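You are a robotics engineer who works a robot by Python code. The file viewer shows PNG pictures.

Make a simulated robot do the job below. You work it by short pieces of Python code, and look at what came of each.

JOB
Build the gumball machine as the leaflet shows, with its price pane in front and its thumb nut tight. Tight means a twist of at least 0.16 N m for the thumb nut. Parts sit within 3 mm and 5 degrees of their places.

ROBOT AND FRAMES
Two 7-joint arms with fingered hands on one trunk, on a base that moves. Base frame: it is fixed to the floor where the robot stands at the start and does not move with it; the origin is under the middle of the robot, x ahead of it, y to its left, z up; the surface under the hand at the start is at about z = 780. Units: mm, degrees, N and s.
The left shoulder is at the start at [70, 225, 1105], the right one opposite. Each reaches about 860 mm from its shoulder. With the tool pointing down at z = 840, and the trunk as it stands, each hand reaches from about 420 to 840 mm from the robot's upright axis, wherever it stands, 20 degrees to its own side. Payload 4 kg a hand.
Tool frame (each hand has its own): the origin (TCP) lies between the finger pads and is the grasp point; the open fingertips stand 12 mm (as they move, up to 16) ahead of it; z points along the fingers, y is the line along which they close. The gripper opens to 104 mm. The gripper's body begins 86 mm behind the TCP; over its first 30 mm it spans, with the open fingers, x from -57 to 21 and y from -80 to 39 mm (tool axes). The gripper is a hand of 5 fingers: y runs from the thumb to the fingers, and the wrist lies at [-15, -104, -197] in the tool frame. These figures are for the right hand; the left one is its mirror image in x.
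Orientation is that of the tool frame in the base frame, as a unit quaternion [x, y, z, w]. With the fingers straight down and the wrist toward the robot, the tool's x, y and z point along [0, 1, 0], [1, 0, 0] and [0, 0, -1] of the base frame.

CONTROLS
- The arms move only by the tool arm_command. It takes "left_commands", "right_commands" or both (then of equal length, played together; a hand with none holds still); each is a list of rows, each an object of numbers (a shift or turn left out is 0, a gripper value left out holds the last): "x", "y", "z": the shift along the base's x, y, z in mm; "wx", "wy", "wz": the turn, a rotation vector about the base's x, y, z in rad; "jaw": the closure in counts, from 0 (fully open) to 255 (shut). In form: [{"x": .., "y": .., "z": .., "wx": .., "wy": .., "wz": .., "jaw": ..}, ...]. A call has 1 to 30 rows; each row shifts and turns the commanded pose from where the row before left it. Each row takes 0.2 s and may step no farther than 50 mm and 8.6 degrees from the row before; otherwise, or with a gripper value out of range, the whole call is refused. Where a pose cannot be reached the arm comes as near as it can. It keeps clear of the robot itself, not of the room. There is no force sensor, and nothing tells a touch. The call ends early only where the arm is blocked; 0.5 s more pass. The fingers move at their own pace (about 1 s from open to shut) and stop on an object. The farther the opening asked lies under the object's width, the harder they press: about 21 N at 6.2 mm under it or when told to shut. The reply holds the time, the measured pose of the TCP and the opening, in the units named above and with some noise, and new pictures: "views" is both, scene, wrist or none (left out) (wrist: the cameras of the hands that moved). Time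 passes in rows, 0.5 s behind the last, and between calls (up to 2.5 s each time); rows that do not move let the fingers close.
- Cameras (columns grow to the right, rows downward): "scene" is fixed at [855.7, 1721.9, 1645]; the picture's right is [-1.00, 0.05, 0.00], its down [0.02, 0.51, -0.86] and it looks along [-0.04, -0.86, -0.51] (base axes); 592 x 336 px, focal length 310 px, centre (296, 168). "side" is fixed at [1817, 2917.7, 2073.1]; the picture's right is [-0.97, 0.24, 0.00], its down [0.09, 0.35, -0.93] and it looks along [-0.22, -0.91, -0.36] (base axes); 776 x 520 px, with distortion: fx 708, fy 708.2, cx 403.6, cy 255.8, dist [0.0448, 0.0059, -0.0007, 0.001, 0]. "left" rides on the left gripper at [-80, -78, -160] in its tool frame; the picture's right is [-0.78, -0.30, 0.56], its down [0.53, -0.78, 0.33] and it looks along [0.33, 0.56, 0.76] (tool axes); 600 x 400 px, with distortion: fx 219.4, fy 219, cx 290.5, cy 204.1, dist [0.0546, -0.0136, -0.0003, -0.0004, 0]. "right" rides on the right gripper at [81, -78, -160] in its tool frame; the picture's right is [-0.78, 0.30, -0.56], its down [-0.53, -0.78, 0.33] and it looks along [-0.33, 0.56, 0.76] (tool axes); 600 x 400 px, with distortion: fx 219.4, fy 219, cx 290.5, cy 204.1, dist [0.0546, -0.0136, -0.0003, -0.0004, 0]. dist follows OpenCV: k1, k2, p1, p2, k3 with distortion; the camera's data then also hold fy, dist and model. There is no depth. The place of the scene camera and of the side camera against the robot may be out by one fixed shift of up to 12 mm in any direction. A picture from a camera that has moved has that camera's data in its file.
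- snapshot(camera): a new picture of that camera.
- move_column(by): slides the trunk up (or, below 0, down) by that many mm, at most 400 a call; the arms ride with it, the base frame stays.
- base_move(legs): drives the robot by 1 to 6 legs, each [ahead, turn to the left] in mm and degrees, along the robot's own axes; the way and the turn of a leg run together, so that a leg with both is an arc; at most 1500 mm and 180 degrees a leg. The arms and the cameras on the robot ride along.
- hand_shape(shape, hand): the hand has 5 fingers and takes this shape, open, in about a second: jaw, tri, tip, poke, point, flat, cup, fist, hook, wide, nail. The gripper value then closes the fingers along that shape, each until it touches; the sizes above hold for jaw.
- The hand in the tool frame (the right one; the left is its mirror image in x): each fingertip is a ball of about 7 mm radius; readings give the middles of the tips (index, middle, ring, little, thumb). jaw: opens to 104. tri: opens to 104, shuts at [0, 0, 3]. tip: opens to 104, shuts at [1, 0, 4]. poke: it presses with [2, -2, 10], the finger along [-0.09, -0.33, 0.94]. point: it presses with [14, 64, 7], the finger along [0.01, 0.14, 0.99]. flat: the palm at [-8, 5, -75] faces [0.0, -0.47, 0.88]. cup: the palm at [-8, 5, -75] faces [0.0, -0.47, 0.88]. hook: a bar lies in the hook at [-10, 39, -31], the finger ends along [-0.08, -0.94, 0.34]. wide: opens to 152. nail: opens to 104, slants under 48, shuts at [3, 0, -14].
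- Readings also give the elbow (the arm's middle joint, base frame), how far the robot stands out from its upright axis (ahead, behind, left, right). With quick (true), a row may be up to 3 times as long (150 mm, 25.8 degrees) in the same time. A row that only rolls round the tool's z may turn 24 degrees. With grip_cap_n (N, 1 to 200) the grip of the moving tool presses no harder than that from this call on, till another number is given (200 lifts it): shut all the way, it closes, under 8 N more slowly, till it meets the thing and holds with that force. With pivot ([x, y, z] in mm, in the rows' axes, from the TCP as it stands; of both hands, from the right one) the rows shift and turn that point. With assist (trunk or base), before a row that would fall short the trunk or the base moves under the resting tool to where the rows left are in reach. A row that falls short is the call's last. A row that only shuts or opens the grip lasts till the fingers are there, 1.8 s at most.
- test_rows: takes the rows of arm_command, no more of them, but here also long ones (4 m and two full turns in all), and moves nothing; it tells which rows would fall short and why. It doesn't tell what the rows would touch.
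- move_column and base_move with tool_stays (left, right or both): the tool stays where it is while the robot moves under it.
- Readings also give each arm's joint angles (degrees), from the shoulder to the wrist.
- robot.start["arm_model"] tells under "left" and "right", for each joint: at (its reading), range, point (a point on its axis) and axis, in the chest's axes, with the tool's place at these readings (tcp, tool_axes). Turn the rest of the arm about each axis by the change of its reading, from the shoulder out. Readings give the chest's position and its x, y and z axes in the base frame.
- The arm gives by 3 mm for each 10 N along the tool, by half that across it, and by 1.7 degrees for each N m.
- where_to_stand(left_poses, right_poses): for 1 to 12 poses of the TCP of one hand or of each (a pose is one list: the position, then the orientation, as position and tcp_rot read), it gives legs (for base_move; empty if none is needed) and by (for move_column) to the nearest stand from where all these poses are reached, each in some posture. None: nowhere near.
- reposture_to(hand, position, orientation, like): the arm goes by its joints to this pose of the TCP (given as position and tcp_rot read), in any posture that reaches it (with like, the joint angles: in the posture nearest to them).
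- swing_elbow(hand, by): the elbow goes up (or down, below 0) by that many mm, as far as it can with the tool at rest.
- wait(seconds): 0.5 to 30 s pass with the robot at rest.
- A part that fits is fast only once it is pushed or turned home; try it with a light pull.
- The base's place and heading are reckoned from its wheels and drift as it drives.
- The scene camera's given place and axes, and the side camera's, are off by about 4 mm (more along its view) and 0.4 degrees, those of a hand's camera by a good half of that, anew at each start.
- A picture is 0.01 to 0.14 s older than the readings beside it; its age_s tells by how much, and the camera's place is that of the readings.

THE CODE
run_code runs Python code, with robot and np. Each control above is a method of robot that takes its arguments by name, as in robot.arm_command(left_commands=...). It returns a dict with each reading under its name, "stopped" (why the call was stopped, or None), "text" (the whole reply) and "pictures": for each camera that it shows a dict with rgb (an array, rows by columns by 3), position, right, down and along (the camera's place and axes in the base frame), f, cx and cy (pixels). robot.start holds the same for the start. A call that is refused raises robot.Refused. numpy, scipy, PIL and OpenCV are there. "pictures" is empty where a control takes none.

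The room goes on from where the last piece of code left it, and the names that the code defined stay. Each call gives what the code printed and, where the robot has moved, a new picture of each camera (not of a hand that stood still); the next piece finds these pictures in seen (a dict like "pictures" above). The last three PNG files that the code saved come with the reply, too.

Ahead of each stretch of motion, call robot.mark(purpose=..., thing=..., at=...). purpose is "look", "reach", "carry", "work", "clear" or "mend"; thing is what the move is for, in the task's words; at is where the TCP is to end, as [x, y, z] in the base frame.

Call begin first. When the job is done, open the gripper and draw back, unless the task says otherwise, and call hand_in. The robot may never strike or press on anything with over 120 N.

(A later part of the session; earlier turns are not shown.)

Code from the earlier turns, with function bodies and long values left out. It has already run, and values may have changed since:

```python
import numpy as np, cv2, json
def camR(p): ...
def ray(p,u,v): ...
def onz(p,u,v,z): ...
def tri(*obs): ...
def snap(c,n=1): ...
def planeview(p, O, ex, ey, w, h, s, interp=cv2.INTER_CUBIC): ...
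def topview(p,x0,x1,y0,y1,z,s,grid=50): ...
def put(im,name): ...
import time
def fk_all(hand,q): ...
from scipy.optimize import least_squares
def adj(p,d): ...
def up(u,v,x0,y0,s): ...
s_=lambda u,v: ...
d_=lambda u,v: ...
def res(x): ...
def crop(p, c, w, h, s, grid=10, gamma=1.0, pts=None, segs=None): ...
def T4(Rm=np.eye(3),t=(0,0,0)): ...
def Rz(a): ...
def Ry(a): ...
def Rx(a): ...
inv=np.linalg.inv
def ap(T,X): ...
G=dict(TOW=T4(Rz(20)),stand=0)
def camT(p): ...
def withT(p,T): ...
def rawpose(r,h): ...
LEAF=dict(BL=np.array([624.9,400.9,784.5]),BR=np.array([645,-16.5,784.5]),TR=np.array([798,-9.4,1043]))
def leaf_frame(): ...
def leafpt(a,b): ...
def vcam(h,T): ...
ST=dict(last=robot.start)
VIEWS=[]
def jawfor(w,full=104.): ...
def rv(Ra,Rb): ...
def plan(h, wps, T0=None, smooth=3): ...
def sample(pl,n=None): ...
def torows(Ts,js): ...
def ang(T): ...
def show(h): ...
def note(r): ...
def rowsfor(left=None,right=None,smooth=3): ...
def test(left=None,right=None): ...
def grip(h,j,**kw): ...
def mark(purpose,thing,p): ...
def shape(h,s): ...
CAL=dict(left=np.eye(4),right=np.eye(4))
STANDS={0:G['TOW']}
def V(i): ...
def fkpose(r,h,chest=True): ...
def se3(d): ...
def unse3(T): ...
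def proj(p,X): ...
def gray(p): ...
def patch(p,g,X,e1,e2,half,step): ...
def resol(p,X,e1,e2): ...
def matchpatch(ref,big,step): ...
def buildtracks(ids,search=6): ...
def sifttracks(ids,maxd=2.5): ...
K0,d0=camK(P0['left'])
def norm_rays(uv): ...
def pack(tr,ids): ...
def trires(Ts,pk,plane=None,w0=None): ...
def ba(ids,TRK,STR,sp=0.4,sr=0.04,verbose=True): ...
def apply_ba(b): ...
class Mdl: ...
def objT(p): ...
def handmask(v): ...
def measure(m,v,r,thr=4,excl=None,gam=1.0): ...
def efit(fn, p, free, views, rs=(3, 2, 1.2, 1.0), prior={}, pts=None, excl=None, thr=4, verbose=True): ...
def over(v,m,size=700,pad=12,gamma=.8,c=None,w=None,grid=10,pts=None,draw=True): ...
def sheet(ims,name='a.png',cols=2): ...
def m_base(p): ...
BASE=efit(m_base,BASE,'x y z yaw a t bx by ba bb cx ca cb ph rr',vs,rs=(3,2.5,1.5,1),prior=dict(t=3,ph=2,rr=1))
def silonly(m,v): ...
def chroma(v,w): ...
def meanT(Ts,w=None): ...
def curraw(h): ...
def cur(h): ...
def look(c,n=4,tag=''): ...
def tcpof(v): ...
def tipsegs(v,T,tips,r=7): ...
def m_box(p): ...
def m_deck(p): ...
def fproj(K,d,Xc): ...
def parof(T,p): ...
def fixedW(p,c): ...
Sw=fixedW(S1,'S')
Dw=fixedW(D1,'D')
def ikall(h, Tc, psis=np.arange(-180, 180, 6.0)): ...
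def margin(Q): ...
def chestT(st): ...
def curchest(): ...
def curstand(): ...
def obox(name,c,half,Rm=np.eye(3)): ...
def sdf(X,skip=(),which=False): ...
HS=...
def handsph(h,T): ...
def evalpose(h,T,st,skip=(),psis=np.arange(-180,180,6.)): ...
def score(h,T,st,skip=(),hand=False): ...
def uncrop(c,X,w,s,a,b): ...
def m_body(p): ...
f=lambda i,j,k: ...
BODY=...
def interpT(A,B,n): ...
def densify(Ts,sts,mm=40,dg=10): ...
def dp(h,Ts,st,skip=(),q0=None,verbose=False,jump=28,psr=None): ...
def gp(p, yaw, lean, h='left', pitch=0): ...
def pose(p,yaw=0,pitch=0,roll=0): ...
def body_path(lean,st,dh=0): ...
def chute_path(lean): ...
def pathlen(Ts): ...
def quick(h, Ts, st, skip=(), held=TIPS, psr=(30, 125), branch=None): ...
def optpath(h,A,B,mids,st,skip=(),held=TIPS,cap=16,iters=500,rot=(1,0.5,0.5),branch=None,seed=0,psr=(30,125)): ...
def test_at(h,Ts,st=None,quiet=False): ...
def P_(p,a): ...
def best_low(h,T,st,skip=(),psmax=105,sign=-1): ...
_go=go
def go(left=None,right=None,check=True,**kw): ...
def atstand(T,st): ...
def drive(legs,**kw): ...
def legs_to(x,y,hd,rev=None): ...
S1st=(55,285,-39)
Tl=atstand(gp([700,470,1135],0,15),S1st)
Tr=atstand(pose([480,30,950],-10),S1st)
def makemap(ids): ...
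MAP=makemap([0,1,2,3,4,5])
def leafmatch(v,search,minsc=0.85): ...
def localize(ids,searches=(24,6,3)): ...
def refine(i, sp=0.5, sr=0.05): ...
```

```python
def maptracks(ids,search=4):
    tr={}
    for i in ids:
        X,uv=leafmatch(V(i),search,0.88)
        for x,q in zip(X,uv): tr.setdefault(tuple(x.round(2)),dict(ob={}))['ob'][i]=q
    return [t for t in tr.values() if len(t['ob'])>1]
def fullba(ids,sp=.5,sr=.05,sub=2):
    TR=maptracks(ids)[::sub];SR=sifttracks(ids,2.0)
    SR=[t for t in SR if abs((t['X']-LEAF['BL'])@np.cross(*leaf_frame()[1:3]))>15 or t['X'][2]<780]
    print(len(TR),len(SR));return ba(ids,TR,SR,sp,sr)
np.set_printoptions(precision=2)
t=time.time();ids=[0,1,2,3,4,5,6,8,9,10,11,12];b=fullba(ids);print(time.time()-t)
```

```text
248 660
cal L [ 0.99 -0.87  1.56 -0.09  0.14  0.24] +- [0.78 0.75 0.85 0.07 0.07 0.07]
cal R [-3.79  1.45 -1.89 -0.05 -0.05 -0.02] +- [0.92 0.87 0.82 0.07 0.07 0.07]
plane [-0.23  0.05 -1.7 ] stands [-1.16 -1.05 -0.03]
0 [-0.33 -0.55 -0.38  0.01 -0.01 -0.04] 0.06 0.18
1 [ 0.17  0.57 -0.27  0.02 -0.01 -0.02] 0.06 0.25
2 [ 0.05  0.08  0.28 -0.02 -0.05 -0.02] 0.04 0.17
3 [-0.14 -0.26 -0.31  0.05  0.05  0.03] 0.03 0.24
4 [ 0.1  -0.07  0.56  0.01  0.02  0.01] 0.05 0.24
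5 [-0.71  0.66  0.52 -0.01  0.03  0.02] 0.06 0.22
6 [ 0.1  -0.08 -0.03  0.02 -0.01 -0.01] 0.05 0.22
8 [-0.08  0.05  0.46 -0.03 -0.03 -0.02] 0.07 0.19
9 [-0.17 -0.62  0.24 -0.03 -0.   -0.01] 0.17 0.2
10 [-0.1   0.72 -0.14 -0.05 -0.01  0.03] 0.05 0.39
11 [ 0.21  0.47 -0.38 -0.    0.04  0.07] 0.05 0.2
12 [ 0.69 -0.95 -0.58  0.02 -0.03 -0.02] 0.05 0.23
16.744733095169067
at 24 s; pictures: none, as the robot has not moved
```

```python
def ba2(ids,TRK,STR,sp=0.5,sr=0.05,intr=True):
    pk1=pack(TRK,ids);pk2=pack(STR,ids);O,ex,u_,W,H=leaf_frame();nl=np.cross(ex,u_);C=O+ex*W/2+u_*H/2
    sts=sorted({VIEWS[i]['stand'] for i in ids}-{0});ns=len(sts);n=len(ids)
    raw=[camT(VIEWS[i]['raw']) for i in ids];isR=np.array([VIEWS[i]['cam']=='right' for i in ids]);c0=K0[:2,2]
    def warp(pk,y):
        pi,vi,uv,rc,k=pk;y=y.reshape(2,4)[isR[vi].astype(int)];d=uv-c0;r2=(d**2).sum(1,keepdims=True)/219**2
        uv2=uv+d*y[:,:1]/219+y[:,1:3]+d*r2*y[:,3:4]/219;return pi,vi,uv2,norm_rays(uv2),k
    def unp(x):
        cal=dict(left=se3(x[:6]),right=se3(x[6:12]));st={0:STANDS[0]}
        for k,s in enumerate(sts):
            d=x[23+3*k:26+3*k];st[s]=STANDS[s]@T4(t=(500,170,0))@T4(Rz(d[2]),(d[0],d[1],0))@T4(t=(-500,-170,0))
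        fx=x[23+3*ns:].reshape(n,6)
        Ts=np.array([inv(st[VIEWS[i]['stand']])@raw[k]@cal[VIEWS[i]['cam']]@se3(fx[k]) for k,i in enumerate(ids)])
        nn=nl+ex*x[12]/100+u_*x[13]/100;nn/=np.linalg.norm(nn);return cal,st,fx,Ts,(nn,nn@C+x[14])
    def errs(x):
        cal,st,fx,Ts,pl=unp(x);return trires(Ts,warp(pk1,x[15:23]),pl)[0],trires(Ts,warp(pk2,x[15:23]))[0],fx
    def res(x):
        e1,e2,fx=errs(x)
        return np.r_[(e1*w1[:,None]).ravel()/0.2,(e2*w2[:,None]).ravel()/0.35,x[:3]/2,x[3:6]/.2,x[6:9]/2,x[9:12]/.2,x[15:23]/(1 if intr else 1e-3),(fx[:,:3]/sp).ravel(),(fx[:,3:]/sr).ravel()]
    x=np.r_[unse3(CAL['left']),unse3(CAL['right']),np.zeros(11+3*ns),np.concatenate([unse3(VIEWS[i].get('fix',np.eye(4))) for i in ids])]
    for c in(1.5,0.5,0.3):
        e1,e2,_=errs(x);w1=1/np.sqrt(1+(np.linalg.norm(e1,axis=1)/c)**2);w2=1/np.sqrt(1+(np.linalg.norm(e2,axis=1)/c)**2)**1.5
        so=least_squares(res,x,method='lm',max_nfev=4*len(x));x=so.x
    e1,e2,fx=errs(x);cal,st,fx,Ts,pl=unp(x);sd=np.sqrt(np.diag(np.linalg.pinv(so.jac.T@so.jac)))
    print('cost',so.cost,'\ncal L',x[:6],'+-',sd[:6]);print('cal R',x[6:12],'+-',sd[6:12]);print('intr',x[15:23],'+-',sd[15:23]);print('plane',x[12:15],'stands',x[23:23+3*ns])
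    for k,i in enumerate(ids):print(i,fx[k],np.median(np.linalg.norm(e1[pk1[1]==k],axis=1)).round(2),np.median(np.linalg.norm(e2[pk2[1]==k],axis=1)).round(2))
    return dict(cal=cal,st=st,fx=fx,ids=ids,pl=pl,intr=x[15:23])
TR=maptracks(ids)[::2];SR=sifttracks(ids,2.0);SR=[t for t in SR if abs((t['X']-LEAF['BL'])@np.cross(*leaf_frame()[1:3]))>15 or t['X'][2]<780]
b2=ba2(ids,TR,SR);b3=ba2(ids,TR,SR,intr=False)
```

```text
cost 217.7628031248835 
cal L [ 0.63 -0.42  0.95 -0.05  0.09  0.24] +- [0.74 0.68 0.7  0.07 0.07 0.07]
cal R [-4.19  1.56 -1.53  0.   -0.06 -0.01] +- [0.86 0.85 0.77 0.08 0.07 0.07]
intr [-0.08  0.48  0.1   0.04  0.23  0.27  0.48  0.02] +- [0.3  0.21 0.22 0.09 0.29 0.2  0.24 0.07]
plane [-0.19 -0.03 -1.5 ] stands [-1.2  -1.11 -0.04]
0 [-0.42 -0.45 -0.23  0.02  0.01 -0.03] 0.05 0.18
1 [ 0.18  0.43 -0.14  0.02 -0.01 -0.02] 0.05 0.24
2 [ 0.05  0.11  0.34 -0.01 -0.04 -0.02] 0.04 0.19
3 [-0.12 -0.32 -0.3   0.05  0.05  0.03] 0.03 0.23
4 [ 0.18 -0.09  0.49 -0.01  0.01 -0.  ] 0.05 0.24
5 [-0.68  0.68  0.45 -0.01  0.03  0.02] 0.06 0.22
6 [ 0.15  0.02 -0.08  0.02 -0.01 -0.02] 0.04 0.22
8 [-0.05  0.15  0.49 -0.03 -0.03 -0.02] 0.06 0.18
9 [-0.15 -0.52  0.25 -0.03  0.   -0.01] 0.13 0.2
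10 [-0.24  0.64 -0.24 -0.05 -0.01  0.03] 0.03 0.39
11 [ 0.22  0.44 -0.53 -0.    0.03  0.07] 0.05 0.18
12 [ 0.67 -0.98 -0.53  0.02 -0.03 -0.02] 0.04 0.25
cost 224.55853811522041 
cal L [ 1.14 -0.98  1.49 -0.08  0.13  0.24] +- [0.72 0.69 0.77 0.07 0.06 0.07]
cal R [-3.64  1.46 -1.87 -0.05 -0.05 -0.01] +- [0.87 0.82 0.73 0.07 0.06 0.07]
intr [-0.  0.  0.  0.  0.  0.  0.  0.] +- [0. 0. 0. 0. 0. 0. 0. 0.]
plane [-0.23  0.04 -1.65] stands [-1.15 -1.04 -0.03]
0 [-0.33 -0.59 -0.38  0.   -0.01 -0.04] 0.06 0.18
1 [ 0.16  0.58 -0.27  0.02 -0.   -0.01] 0.06 0.25
2 [ 0.06  0.08  0.3  -0.01 -0.05 -0.02] 0.04 0.18
3 [-0.13 -0.25 -0.31  0.05  0.05  0.03] 0.03 0.23
4 [ 0.11 -0.05  0.57  0.01  0.02  0.01] 0.05 0.24
5 [-0.72  0.67  0.53 -0.01  0.03  0.02] 0.06 0.23
6 [ 0.1  -0.06 -0.02  0.02 -0.01 -0.01] 0.05 0.22
8 [-0.1   0.04  0.48 -0.03 -0.03 -0.02] 0.06 0.19
9 [-0.19 -0.65  0.24 -0.03 -0.   -0.01] 0.14 0.2
10 [-0.05  0.73 -0.18 -0.05 -0.01  0.02] 0.05 0.38
11 [ 0.24  0.48 -0.39 -0.01  0.04  0.07] 0.05 0.2
12 [ 0.71 -0.97 -0.58  0.02 -0.03 -0.02] 0.05 0.24
at 24 s; pictures: none, as the robot has not moved
```

```python
apply_ba(b3);MAP=makemap([0,1,2,3,4,5,10,11,12]);print(len(MAP),LEAF)
BASE=efit(m_base,BASE,'x y z yaw a t bx by ba bb cx ca cb ph rr',[V(i) for i in(0,1,2,3,10,12)],rs=(2.5,1.5,1),prior=dict(t=3,ph=2,rr=1))
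BODY=efit(m_body,BODY,'x y z yaw a h',[chroma(V(i),(1,-1.6,0.2)) for i in(0,2,4,11)],rs=(3,2,1.5,1),excl=['in','slot','sill'],thr=8)
def m_bench(p):
    m=Mdl();m.T=T4(Rz(p['yaw']),(0,0,p['z']))
    m.seg((p['x0'],p['y0'],0),(p['x0'],700,0),40);m.seg((p['x0'],p['y0'],0),(p['x1'],p['y0'],0),40);m.seg((p['x1'],p['y0'],0),(p['x1'],-20,0),10);m.seg((p['x1'],400,0),(p['x1'],800,0),30)
    return m.fin()
BEN=efit(m_bench,dict(x0=354,x1=953,y0=-158,z=782,yaw=0),'x0 x1 y0 z yaw',[V(i) for i in(0,1,2,3,4,5,6,8,9,11,12)],rs=(3,2,1))
sheet([over(V(12),m_base(BASE),800),over(V(11),m_body(BODY),800)])
print(np.array(curstand()));show('left');show('right')
```

```text
485 {'BL': array([623.34, 400.83, 785.41]), 'BR': array([641.07, -16.67, 786.77]), 'TR': array([ 791.43,   -9.69, 1046.8 ])}
x=493.67(0.04) y=174.43(0.02) z=794.10(0.23) yaw=-0.12(0.04) a=159.27(0.13) t=7.64(0.67) bx=5.11(0.08) by=-38.87(0.05) ba=73.86(0.12) bb=31.89(0.09) cx=-29.79(0.08) ca=42.18(0.13) cb=36.08(0.10) ph=7.14(0.27) rr=3.95(0.02)
   n/medres: [(0, 162, 0.11), (1, 98, 0.13), (2, 118, 0.2), (3, 40, 0.11), (10, 142, 0.2), (12, 145, 0.13)]
x=672.93(0.16) y=587.12(0.14) z=780.15(0.32) yaw=172.44(0.09) a=124.80(0.20) h=110.36(0.35)
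   n/medres: [(0, 37, 0.19), (2, 47, 0.17), (4, 79, 0.16), (11, 49, 0.07)]
x0=350.52(0.08) x1=947.48(0.32) y0=-158.68(0.29) z=779.97(0.21) yaw=-0.10(0.02)
   n/medres: [(0, 56, 0.16), (1, 62, 0.18), (2, 32, 0.21), (3, 50, 0.15), (4, 30, 0.25), (5, 28, 0.2), (6, 16, 0.15), (8, 30, 0.09), (9, 30, 0.25), (11, 28, 0.17), (12, 37, 0.22)]
[  57.2   282.43  -39.84 1106.7 ]
left W [ 707.54  458.84 1135.06] ypr [ -0.73  -0.17 -14.99] w 70.6 q [44.9, 121.6, -27.5, 104.0, 104.8, -66.9, 43.4] elbow [ 356.59  694.29 1233.2 ]
right W [478.2   21.79 949.45] ypr [-10.67  -0.36  -0.16] w 61.6 q [93.3, 16.9, -86.1, 107.4, -118.2, 76.7, -115.7] elbow [ 163.63 -197.7  1126.7 ]
at 24 s; pictures: a.png
```

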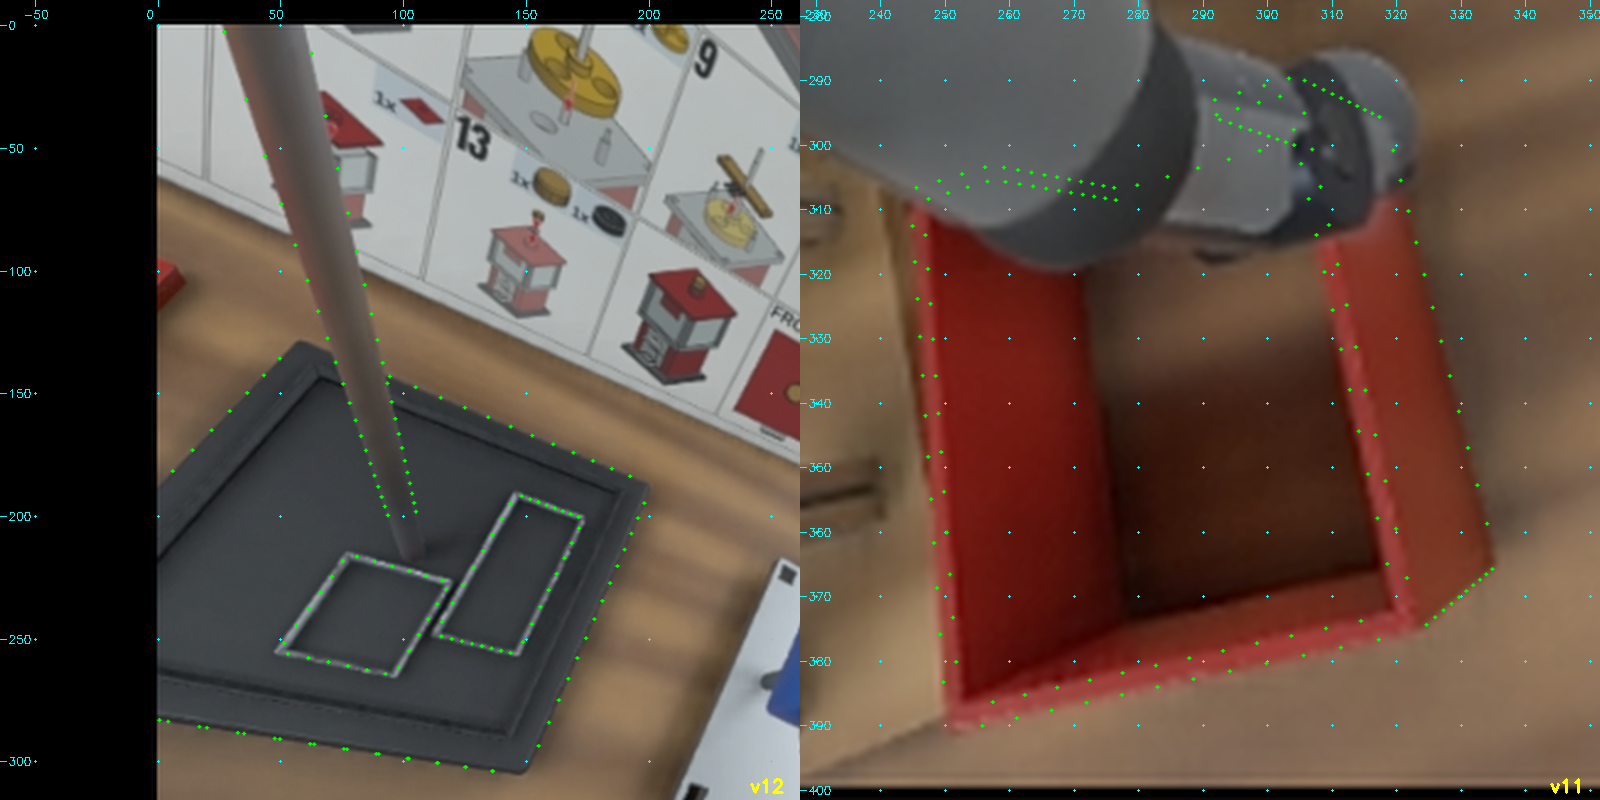

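```python
np.set_printoptions(precision=1)
O,ex,u_,W,H=leaf_frame();obox('leaflet',O+ex*W/2+u_*H/2,(W/2,H/2,3),np.c_[ex,u_,np.cross(ex,u_)])
print('TL',O+u_*H)
print('gusset apex',tri((Sw,*s_(355,228)),(Dw,*d_(530,232))),'foot',tri((Sw,*s_(295,392)),(Dw,*d_(475,427))))
Ts=[cur('left'),gp([830,475,1040],0,32),gp([893,385,905],0,52),gp([904,280,840],0,54),gp([904,256,811],0,54)]
_=dp('left',Ts,curstand(),q0=np.array(ST['last']['left_joint angles']),verbose=True,psr=(70,110))
test_at('left',Ts[1:])
```

```text
TL [ 773.7  408.1 1045.4]
gusset apex (array([753.5, 329.6, 987.1]), [0.2, 0.2]) foot (array([820.2, 340.7, 796.5]), [0.6, 0.6])
[ 708.  459. 1135.] [ -1.  -0. -15.] [ 58. 111. -29. 104.  95. -80.  46.] ps 78.0 m35 env281 self342 hand146
[ 738.  463. 1111.] [ -1.  -0. -19.] [ 63. 108. -38. 100.  94. -74.  43.] ps 78.0 m39 env270 self347 hand123
[ 769.  467. 1088.] [ -0.  -0. -23.] [ 59. 108. -42.  95.  99. -64.  40.] ps 84.0 m39 env242 self347 hand105
[ 799.  471. 1064.] [ -0.  -0. -28.] [ 52. 108. -43.  88. 106. -55.  34.] ps 90.0 m39 env219 self348 hand85
[ 830.  475. 1040.] [  0.  -0. -32.] [ 42. 106. -41.  81. 116. -48.  26.] ps 96.0 m41 env201 self351 hand80
[ 843.  457. 1013.] [ -0.  -0. -36.] [ 33. 105. -39.  80. 124. -40.  23.] ps 102.0 m40 env173 self352 hand61
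[855. 439. 986.] [ -0.  -0. -40.] [ 31. 101. -40.  78. 127. -36.  20.] ps 102.0 m37 env147 self357 hand56
[868. 421. 959.] [ -0.  -0. -44.] [ 24.  96. -35.  75. 132. -33.  16.] ps 102.0 m32 env125 self360 hand60
[880. 403. 932.] [ -0.  -0. -48.] [  6.  89. -14.  71. 130. -33.  14.] ps 96.0 m34 env110 self361 hand61
[893. 385. 905.] [ -0.  -0. -52.] [ 16.  78. -16.  66. 122. -36.  14.] ps 84.0 m42 env82 self356 hand46
[896. 359. 889.] [ -0.  -0. -53.] [ 24.  76. -25.  66. 121. -33.  15.] ps 84.0 m43 env66 self354 hand27
[898. 332. 872.] [ -0.  -0. -53.] [ 30.  73. -33.  65. 120. -30.  16.] ps 84.0 m44 env51 self351 hand16
[901. 306. 856.] [ -0.  -0. -54.] [ 35.  71. -39.  64. 119. -27.  17.] ps 84.0 m45 env39 self348 hand17
[904. 280. 840.] [ -0.  -0. -54.] [ 35.  65. -36.  62. 111. -27.  20.] ps 78.0 m50 env24 self340 hand27
[904. 256. 811.] [ -0.  -0. -54.] [ 37.  61. -40.  59. 112. -24.  18.] ps 78.0 m47 env12 self334 hand13
left every row is in reach
at 24 s; pictures: scene, side
```

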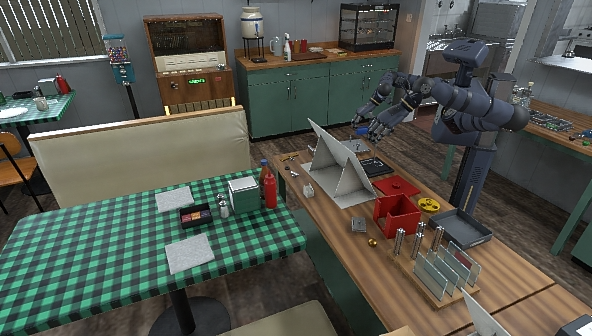

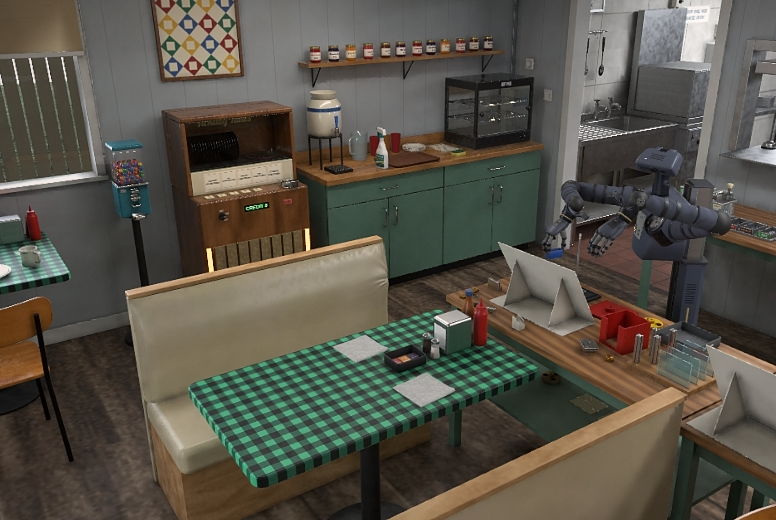

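```python
mark('reach','chute',[904,256,811])
shape('left','tri')
go(left=[(gp([830,475,1040],0,32),35,jawfor(70))])
a=look('left',4,'to chute 1')
go(left=[(gp([895,385,905],0,52),30,jawfor(60))])
b=look('left',4,'to chute 2')
D2=fixedW(snap('side',4),'D');S2=fixedW(snap('scene',4),'S')
sheet([crop(a,(300,200),600,400,1.5,grid=0),crop(b,(300,200),600,400,1.5,grid=0),crop(D2,(590,270),180,120,5,grid=0),crop(S2,(360,160),150,100,6,grid=0)])
```

```text
left tri 97.4 [[-9.0, 57.4, 2.9], [8.7, 58.7, 4.2], [24.4, -6.2, -53.6], [35.7, -8.6, -55.0], [0.1, -59.0, 1.9]]
left W [ 829.6  474.8 1041.7] ypr [  0.   -0.2 -32.2] w 69.3 q [50.6, 103.5, -45.2, 80.9, 110.9, -51.8, 28.3] elbow [ 434.6  685.1 1157.2]
   err [-0.4 -0.2  1.7] [-0.2  0.2 -0.1] rows 7
view 13 left to chute 1
left W [896.3 385.6 902.5] ypr [  0.    0.2 -51.9] w 62.2 q [46.4, 84.0, -58.5, 64.9, 142.8, -29.9, 3.4] elbow [ 499.   631.5 1081.2]
   err [ 1.3  0.6 -2.5] [ 0.1 -0.1  0.2] rows 8
view 14 left to chute 2
at 30 s; pictures: scene, left, side, a.png
```

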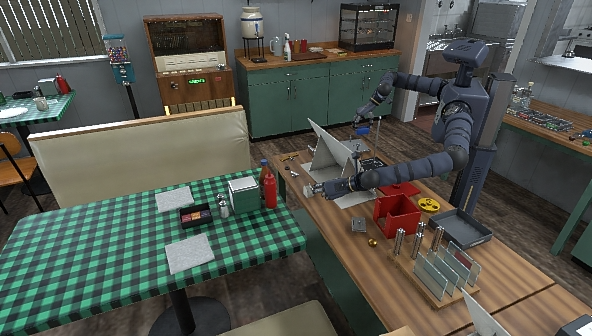

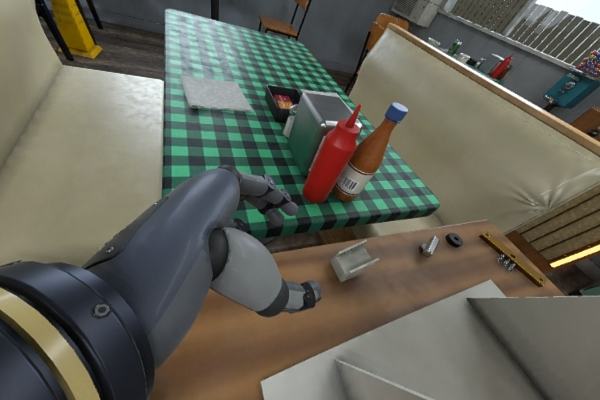

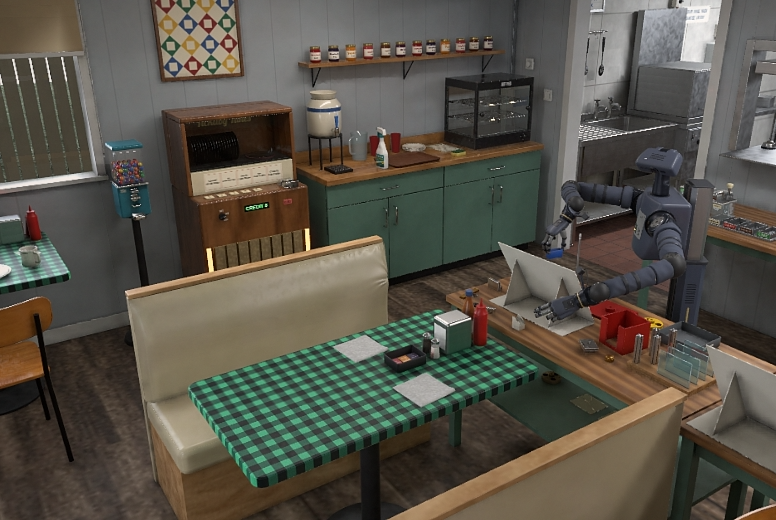

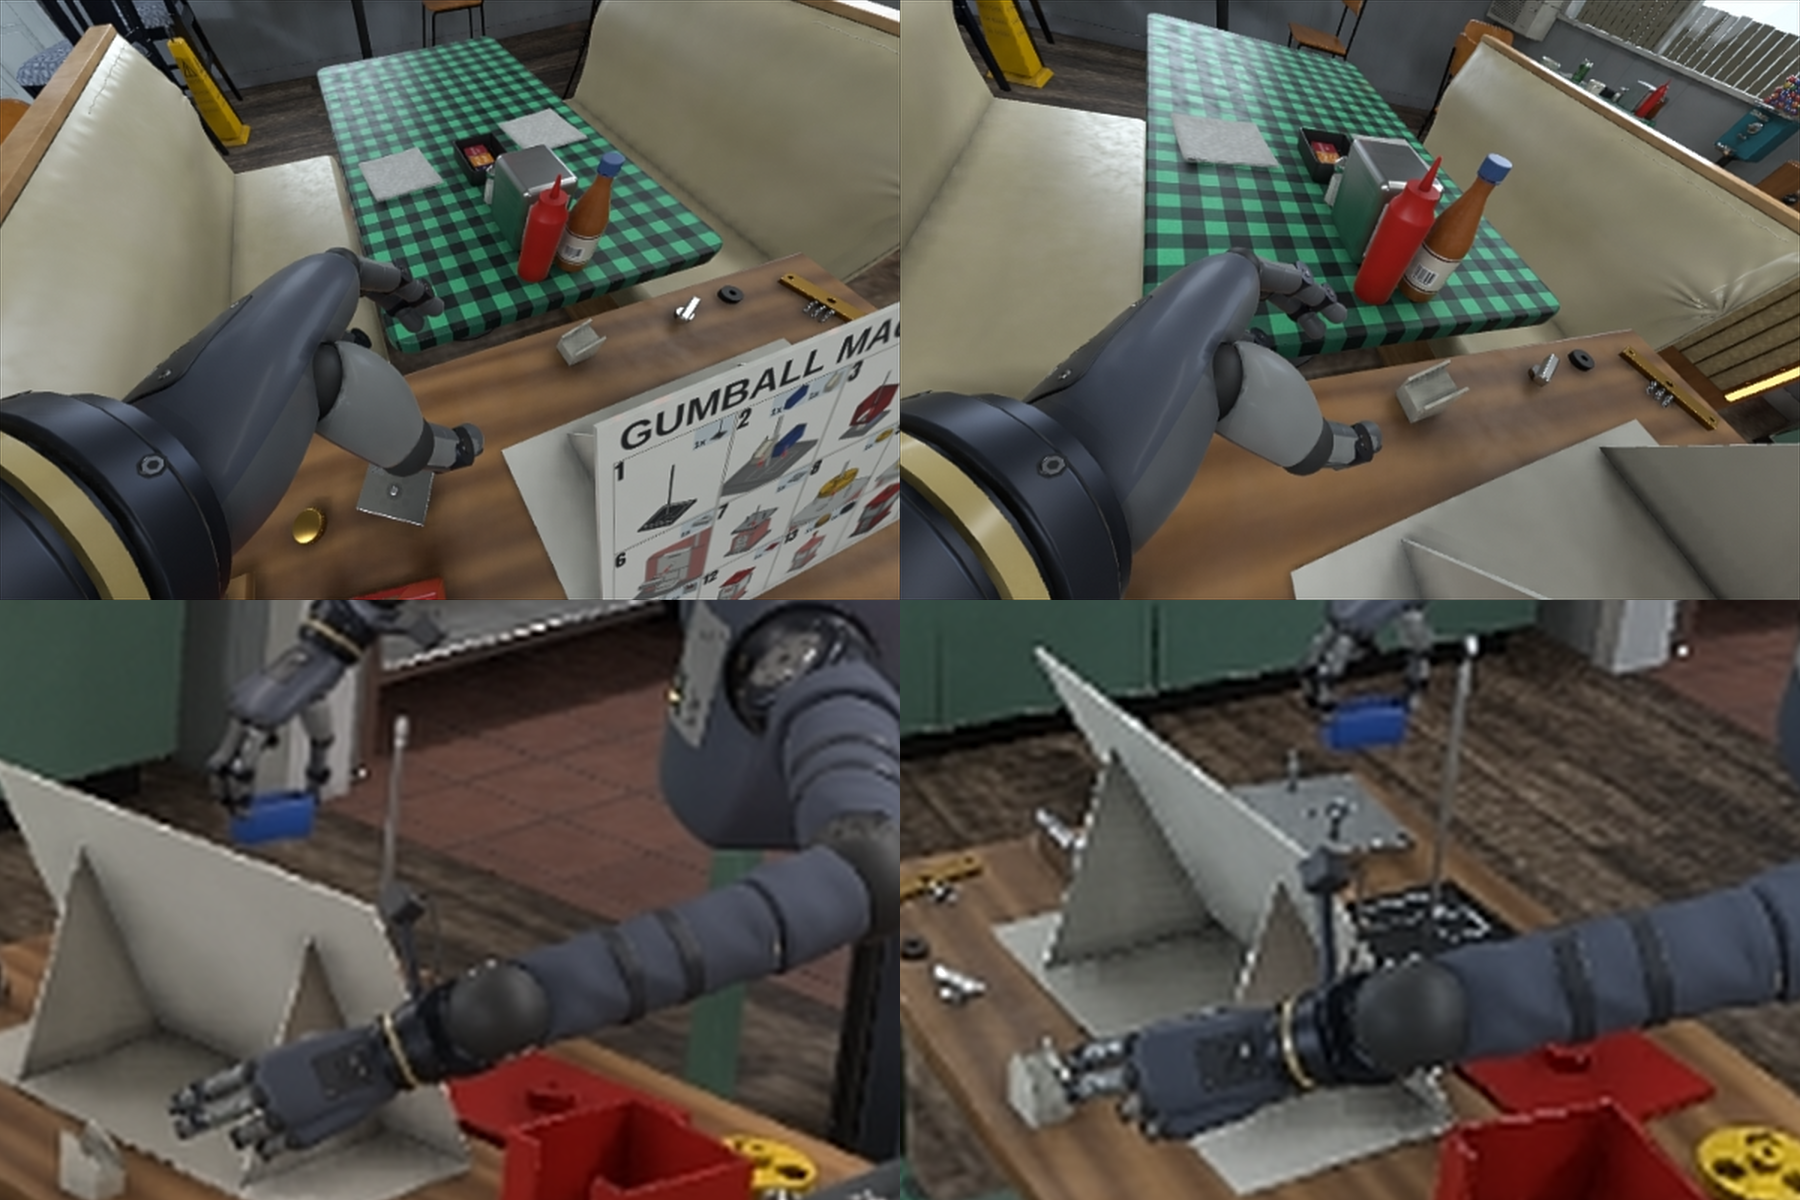

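```python
def m_chute(p):
    m=Mdl();m.T=objT(p);a,b,t=p['a']/2,p['b']/2,p['t'];hf,hb,d=p['hf'],p['hb'],p['d']   # front faces -x
    m.rect(-a,a,-b,b,0,8,tag='bot')
    for j in(-1,1):
        m.seg((-a,j*b,0),(-a,j*b,hf),6,tag='vf');m.seg((a,j*b,0),(a,j*b,hb),10,tag='vb');m.seg((-a,j*b,hf),(a,j*b,hb),10,tag='slope')
    m.seg((-a,-b+t,hf-d),(-a,b-t,hf-d),6,tag='lipf');m.seg((a,-b+t,hb-d),(a,b-t,hb-d),6,tag='lipb')
    n=6
    for k in range(n):
        x=-a+2*a*k/n;m.solid(x,a,-b,b,0,hf-d+(hb-hf)*k/n)
        for j in(-1,1):m.solid(x,a,min(j*b,j*(b-t)),max(j*b,j*(b-t)),0,hf+(hb-hf)*k/n)
    return m.fin()
CH=dict(x=903,y=257,z=780,yaw=-83,a=37,b=31,t=2,hf=28,hb=58,d=8)
a=refine(13);b=V(14)
sheet([over(a,m_chute(CH),800),over(b,m_chute(CH),800),over(a,m_chute(CH),800,draw=False),over(b,m_chute(CH),800,draw=False)])
```

```text
view 13 n 243 fix [1.13, -0.47, 0.46, -0.03, 0.04, 0.02]
at 30 s; pictures: a.png
```

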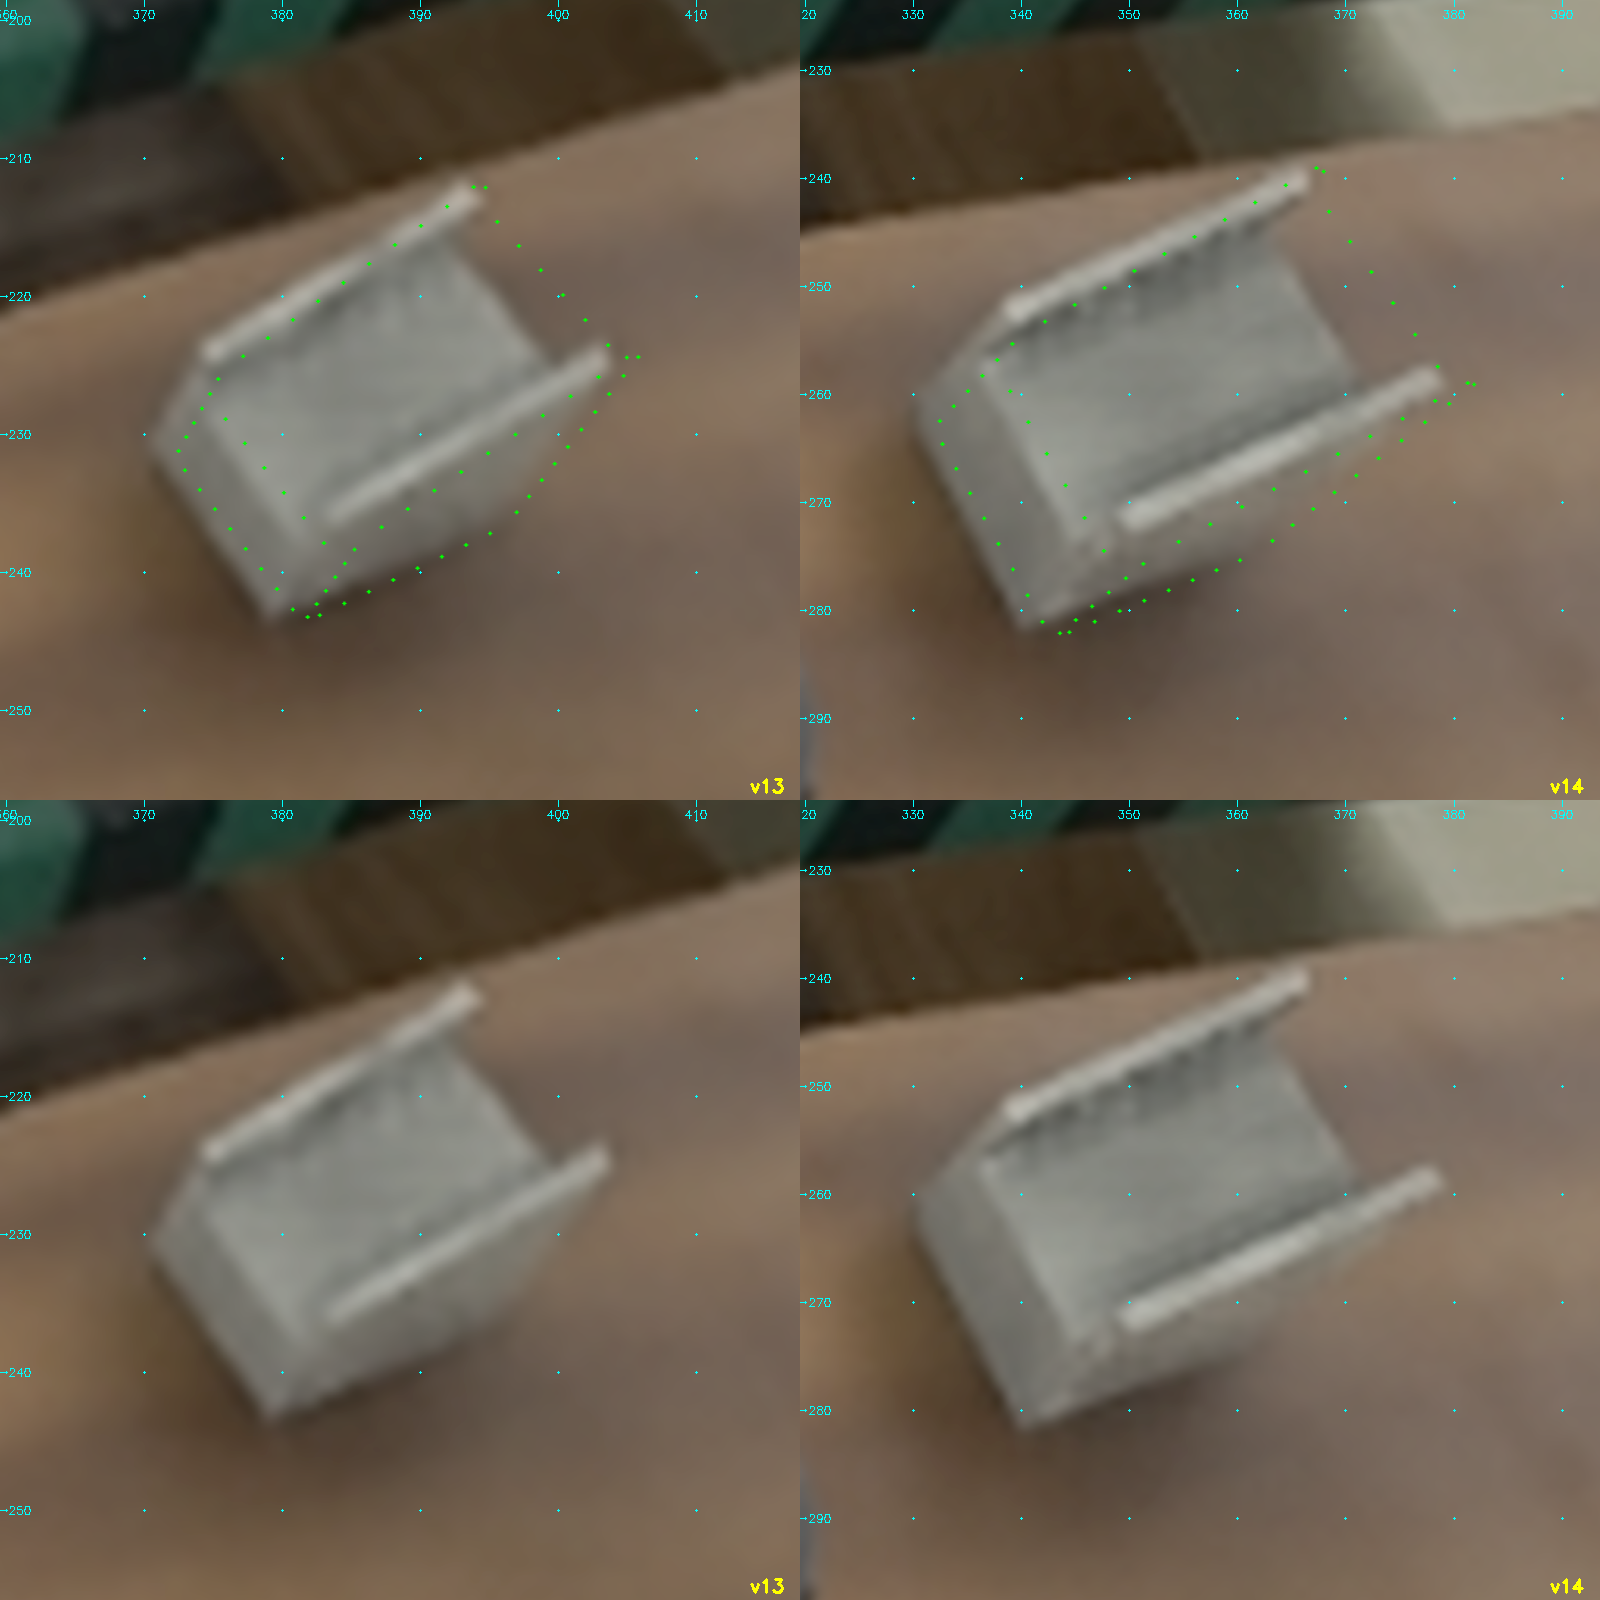

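```python
def cp(fn): return lambda p:ap(objT(p),fn(p))
CHP=[cp(lambda p:[-p['a']/2,p['b']/2,0]),cp(lambda p:[-p['a']/2,-p['b']/2,0]),cp(lambda p:[-p['a']/2,p['b']/2-1,p['hf']]),cp(lambda p:[-p['a']/2,-p['b']/2+1,p['hf']]),
 cp(lambda p:[p['a']/2,p['b']/2-1,p['hb']]),cp(lambda p:[p['a']/2,-p['b']/2+1,p['hb']]),cp(lambda p:[-p['a']/2,p['b']/2-2,p['hf']-p['d']]),cp(lambda p:[p['a']/2,p['b']/2-2,p['hb']-p['d']])]
u14=[(330,261.3),(340,282),(338.7,252.4),(349.2,271.8),(366.3,240),(378.6,258.2),(336.3,256.5),(362.3,244.5)]
u13=[(370.5,230.5),(379,243.8),(374.4,224.1),(383.3,236.1),(394,212.4),(403.5,224.2),(374,228),(391.7,215.7)]
pts=[(b,f,u,.5) for f,u in zip(CHP,u14)]+[(a,f,u,.5) for f,u in zip(CHP,u13)]
CH=efit(m_chute,CH,'x y yaw a b hf hb d',[],rs=(0,),pts=pts,verbose=False);print({k:round(v,1) for k,v in CH.items()})
print([np.abs(proj(v,f(CH))[0]-u).max().round(1) for v,f,u,_ in pts])
HS[0,3]=42;HS[1,3]=38
for yaw,l in((CH['yaw']+90,54),(CH['yaw']+90,60),(2,56)):
    T=gp([0,0,0],yaw,l);T[:3,3]=ap(objT(CH),[1,0,27])-T[:3,:3]@[0,0,3.5]
    e=evalpose('left',T,curstand());k=(np.abs(e['ps']-90)<20)&(e['Q'][:,5]<0)&(e['Q'][:,0]>-30)&(e['m']>0)
    print(yaw,l,T[:3,3],np.c_[e['ps'][k],e['m'][k],e['ce'][k]].round().tolist(),e['ch'])
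    hp,hr=handsph('left',T);d,ks=sdf(hp,which=True);print([(i,ks[(d[:,i]).argmin()],round(d[:,i].min()-hr[i])) for i in range(len(hr)) if d[:,i].min()-hr[i]<35])
sheet([over(a,m_chute(CH),700),over(b,m_chute(CH),700)])
```

```text
{'x': 904.9, 'y': 260.0, 'z': 780, 'yaw': -85.7, 'a': 37.0, 'b': 31.3, 't': 2, 'hf': 31.4, 'hb': 52.6, 'd': 11.6}
[np.float64(0.2), np.float64(0.6), np.float64(0.2), np.float64(0.5), np.float64(0.3), np.float64(0.3), np.float64(0.5), np.float64(0.3), np.float64(0.3), np.float64(0.7), np.float64(0.1), np.float64(0.0), np.float64(0.4), np.float64(0.2), np.float64(0.7), np.float64(0.3)]
4.260181430928355 54 [904.7 261.8 809.1] [[72.0, 51.0, 5.0], [78.0, 51.0, 7.0], [84.0, 51.0, 7.0], [90.0, 47.0, 7.0], [96.0, 35.0, 6.0], [102.0, 17.0, 6.0]] 9.66053490218357
[(1, 'gus0', 16), (2, 'gus0', 19), (4, 'bench', 32), (7, 'bench', 22), (8, 'gus0', 31), (10, 'bench', 16), (11, 'bench', 11), (12, 'gusb0', 19), (13, 'gusb0', 10), (14, 'gus0', 26)]
4.260181430928355 60 [904.7 262.  808.8] [[72.0, 48.0, -6.0], [78.0, 44.0, -2.0], [84.0, 33.0, 3.0], [90.0, 19.0, 7.0], [96.0, 2.0, 10.0], [108.0, 4.0, 16.0]] 4.510907637269156
[(1, 'gus0', 23), (2, 'gus0', 21), (4, 'bench', 21), (7, 'bench', 13), (8, 'gus0', 29), (10, 'bench', 11), (11, 'bench', 5), (12, 'gusb0', 20), (13, 'gusb0', 21), (14, 'gus0', 28)]
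2 56 [904.8 261.9 809. ] [[72.0, 47.0, 2.0], [78.0, 47.0, 7.0], [84.0, 41.0, 13.0], [90.0, 30.0, 16.0], [96.0, 16.0, 16.0], [102.0, 0.0, 15.0]] 9.149818908876568
[(1, 'gus0', 23), (2, 'gus0', 24), (4, 'bench', 28), (7, 'bench', 19), (8, 'gus0', 32), (10, 'bench', 14), (11, 'bench', 9), (12, 'gusb0', 23), (13, 'gusb0', 19), (14, 'gus0', 30)]
at 30 s; pictures: a.png
```

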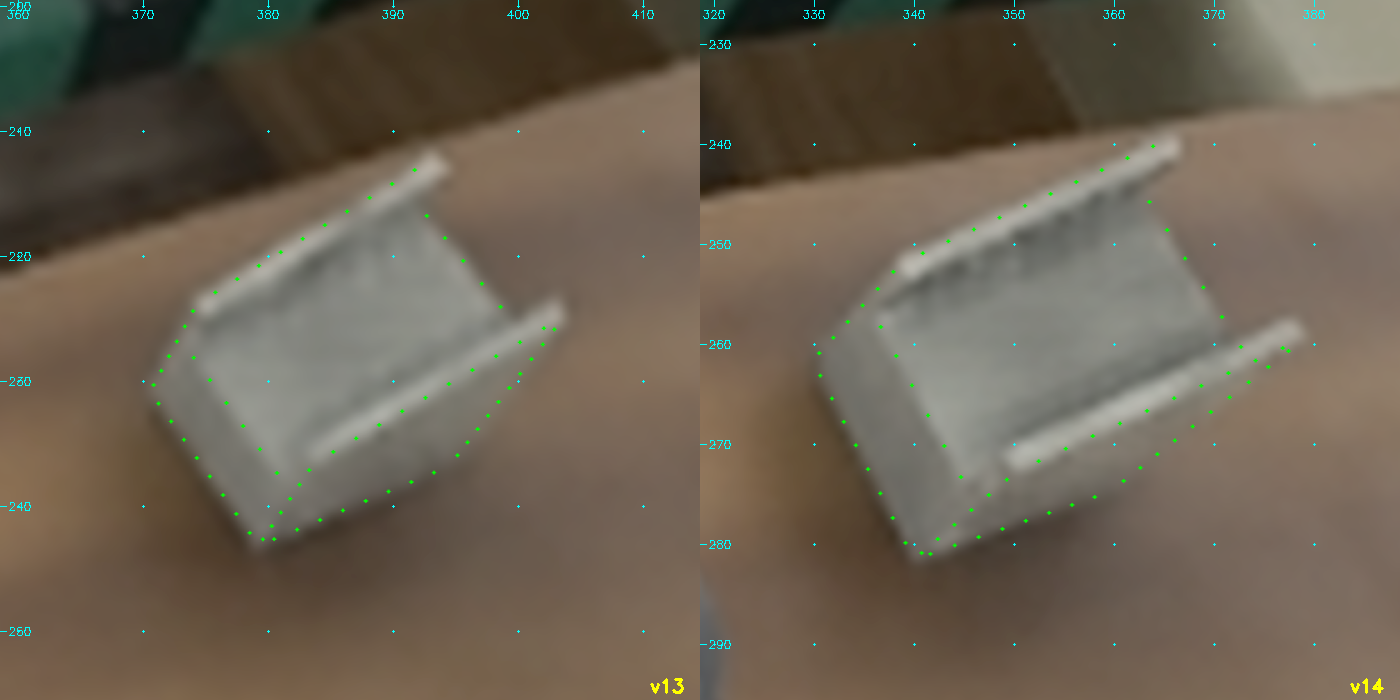

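```python
Tg=gp([0,0,0],3.5,55);Tg[:3,3]=ap(objT(CH),[1.5,0,30])-Tg[:3,:3]@[0,0,3.5];print(Tg[:3,3])
def sh(T,x=0,y=0,z=0): return T4(t=(x,y,z))@T
mark('reach','chute',Tg)
go(left=[(sh(Tg,-2,45,35),25,jawfor(52)),(Tg,12,None)])
v=look('left',4,'chute pregrasp');D2=fixedW(snap('side',4),'D');S2=fixedW(snap('scene',4),'S')
sheet([over(v,m_chute(CH),700,pad=25),crop(D2,(560,295),140,110,6,grid=0),crop(S2,(340,170),110,90,7,grid=0)])
```

```text
[904.8 261.3 812. ]
left W [903.1 261.9 812.7] ypr [  3.5  -0.2 -54.6] w 51.4 q [48.3, 67.2, -64.4, 62.2, 131.0, -13.7, 14.1] elbow [ 533.6  565.6 1017. ]
   err [-1.7  0.5  0.7] [ 0.4  0.2 -0.2] rows 11
view 15 left chute pregrasp
at 32 s; pictures: scene, left, side, a.png
```

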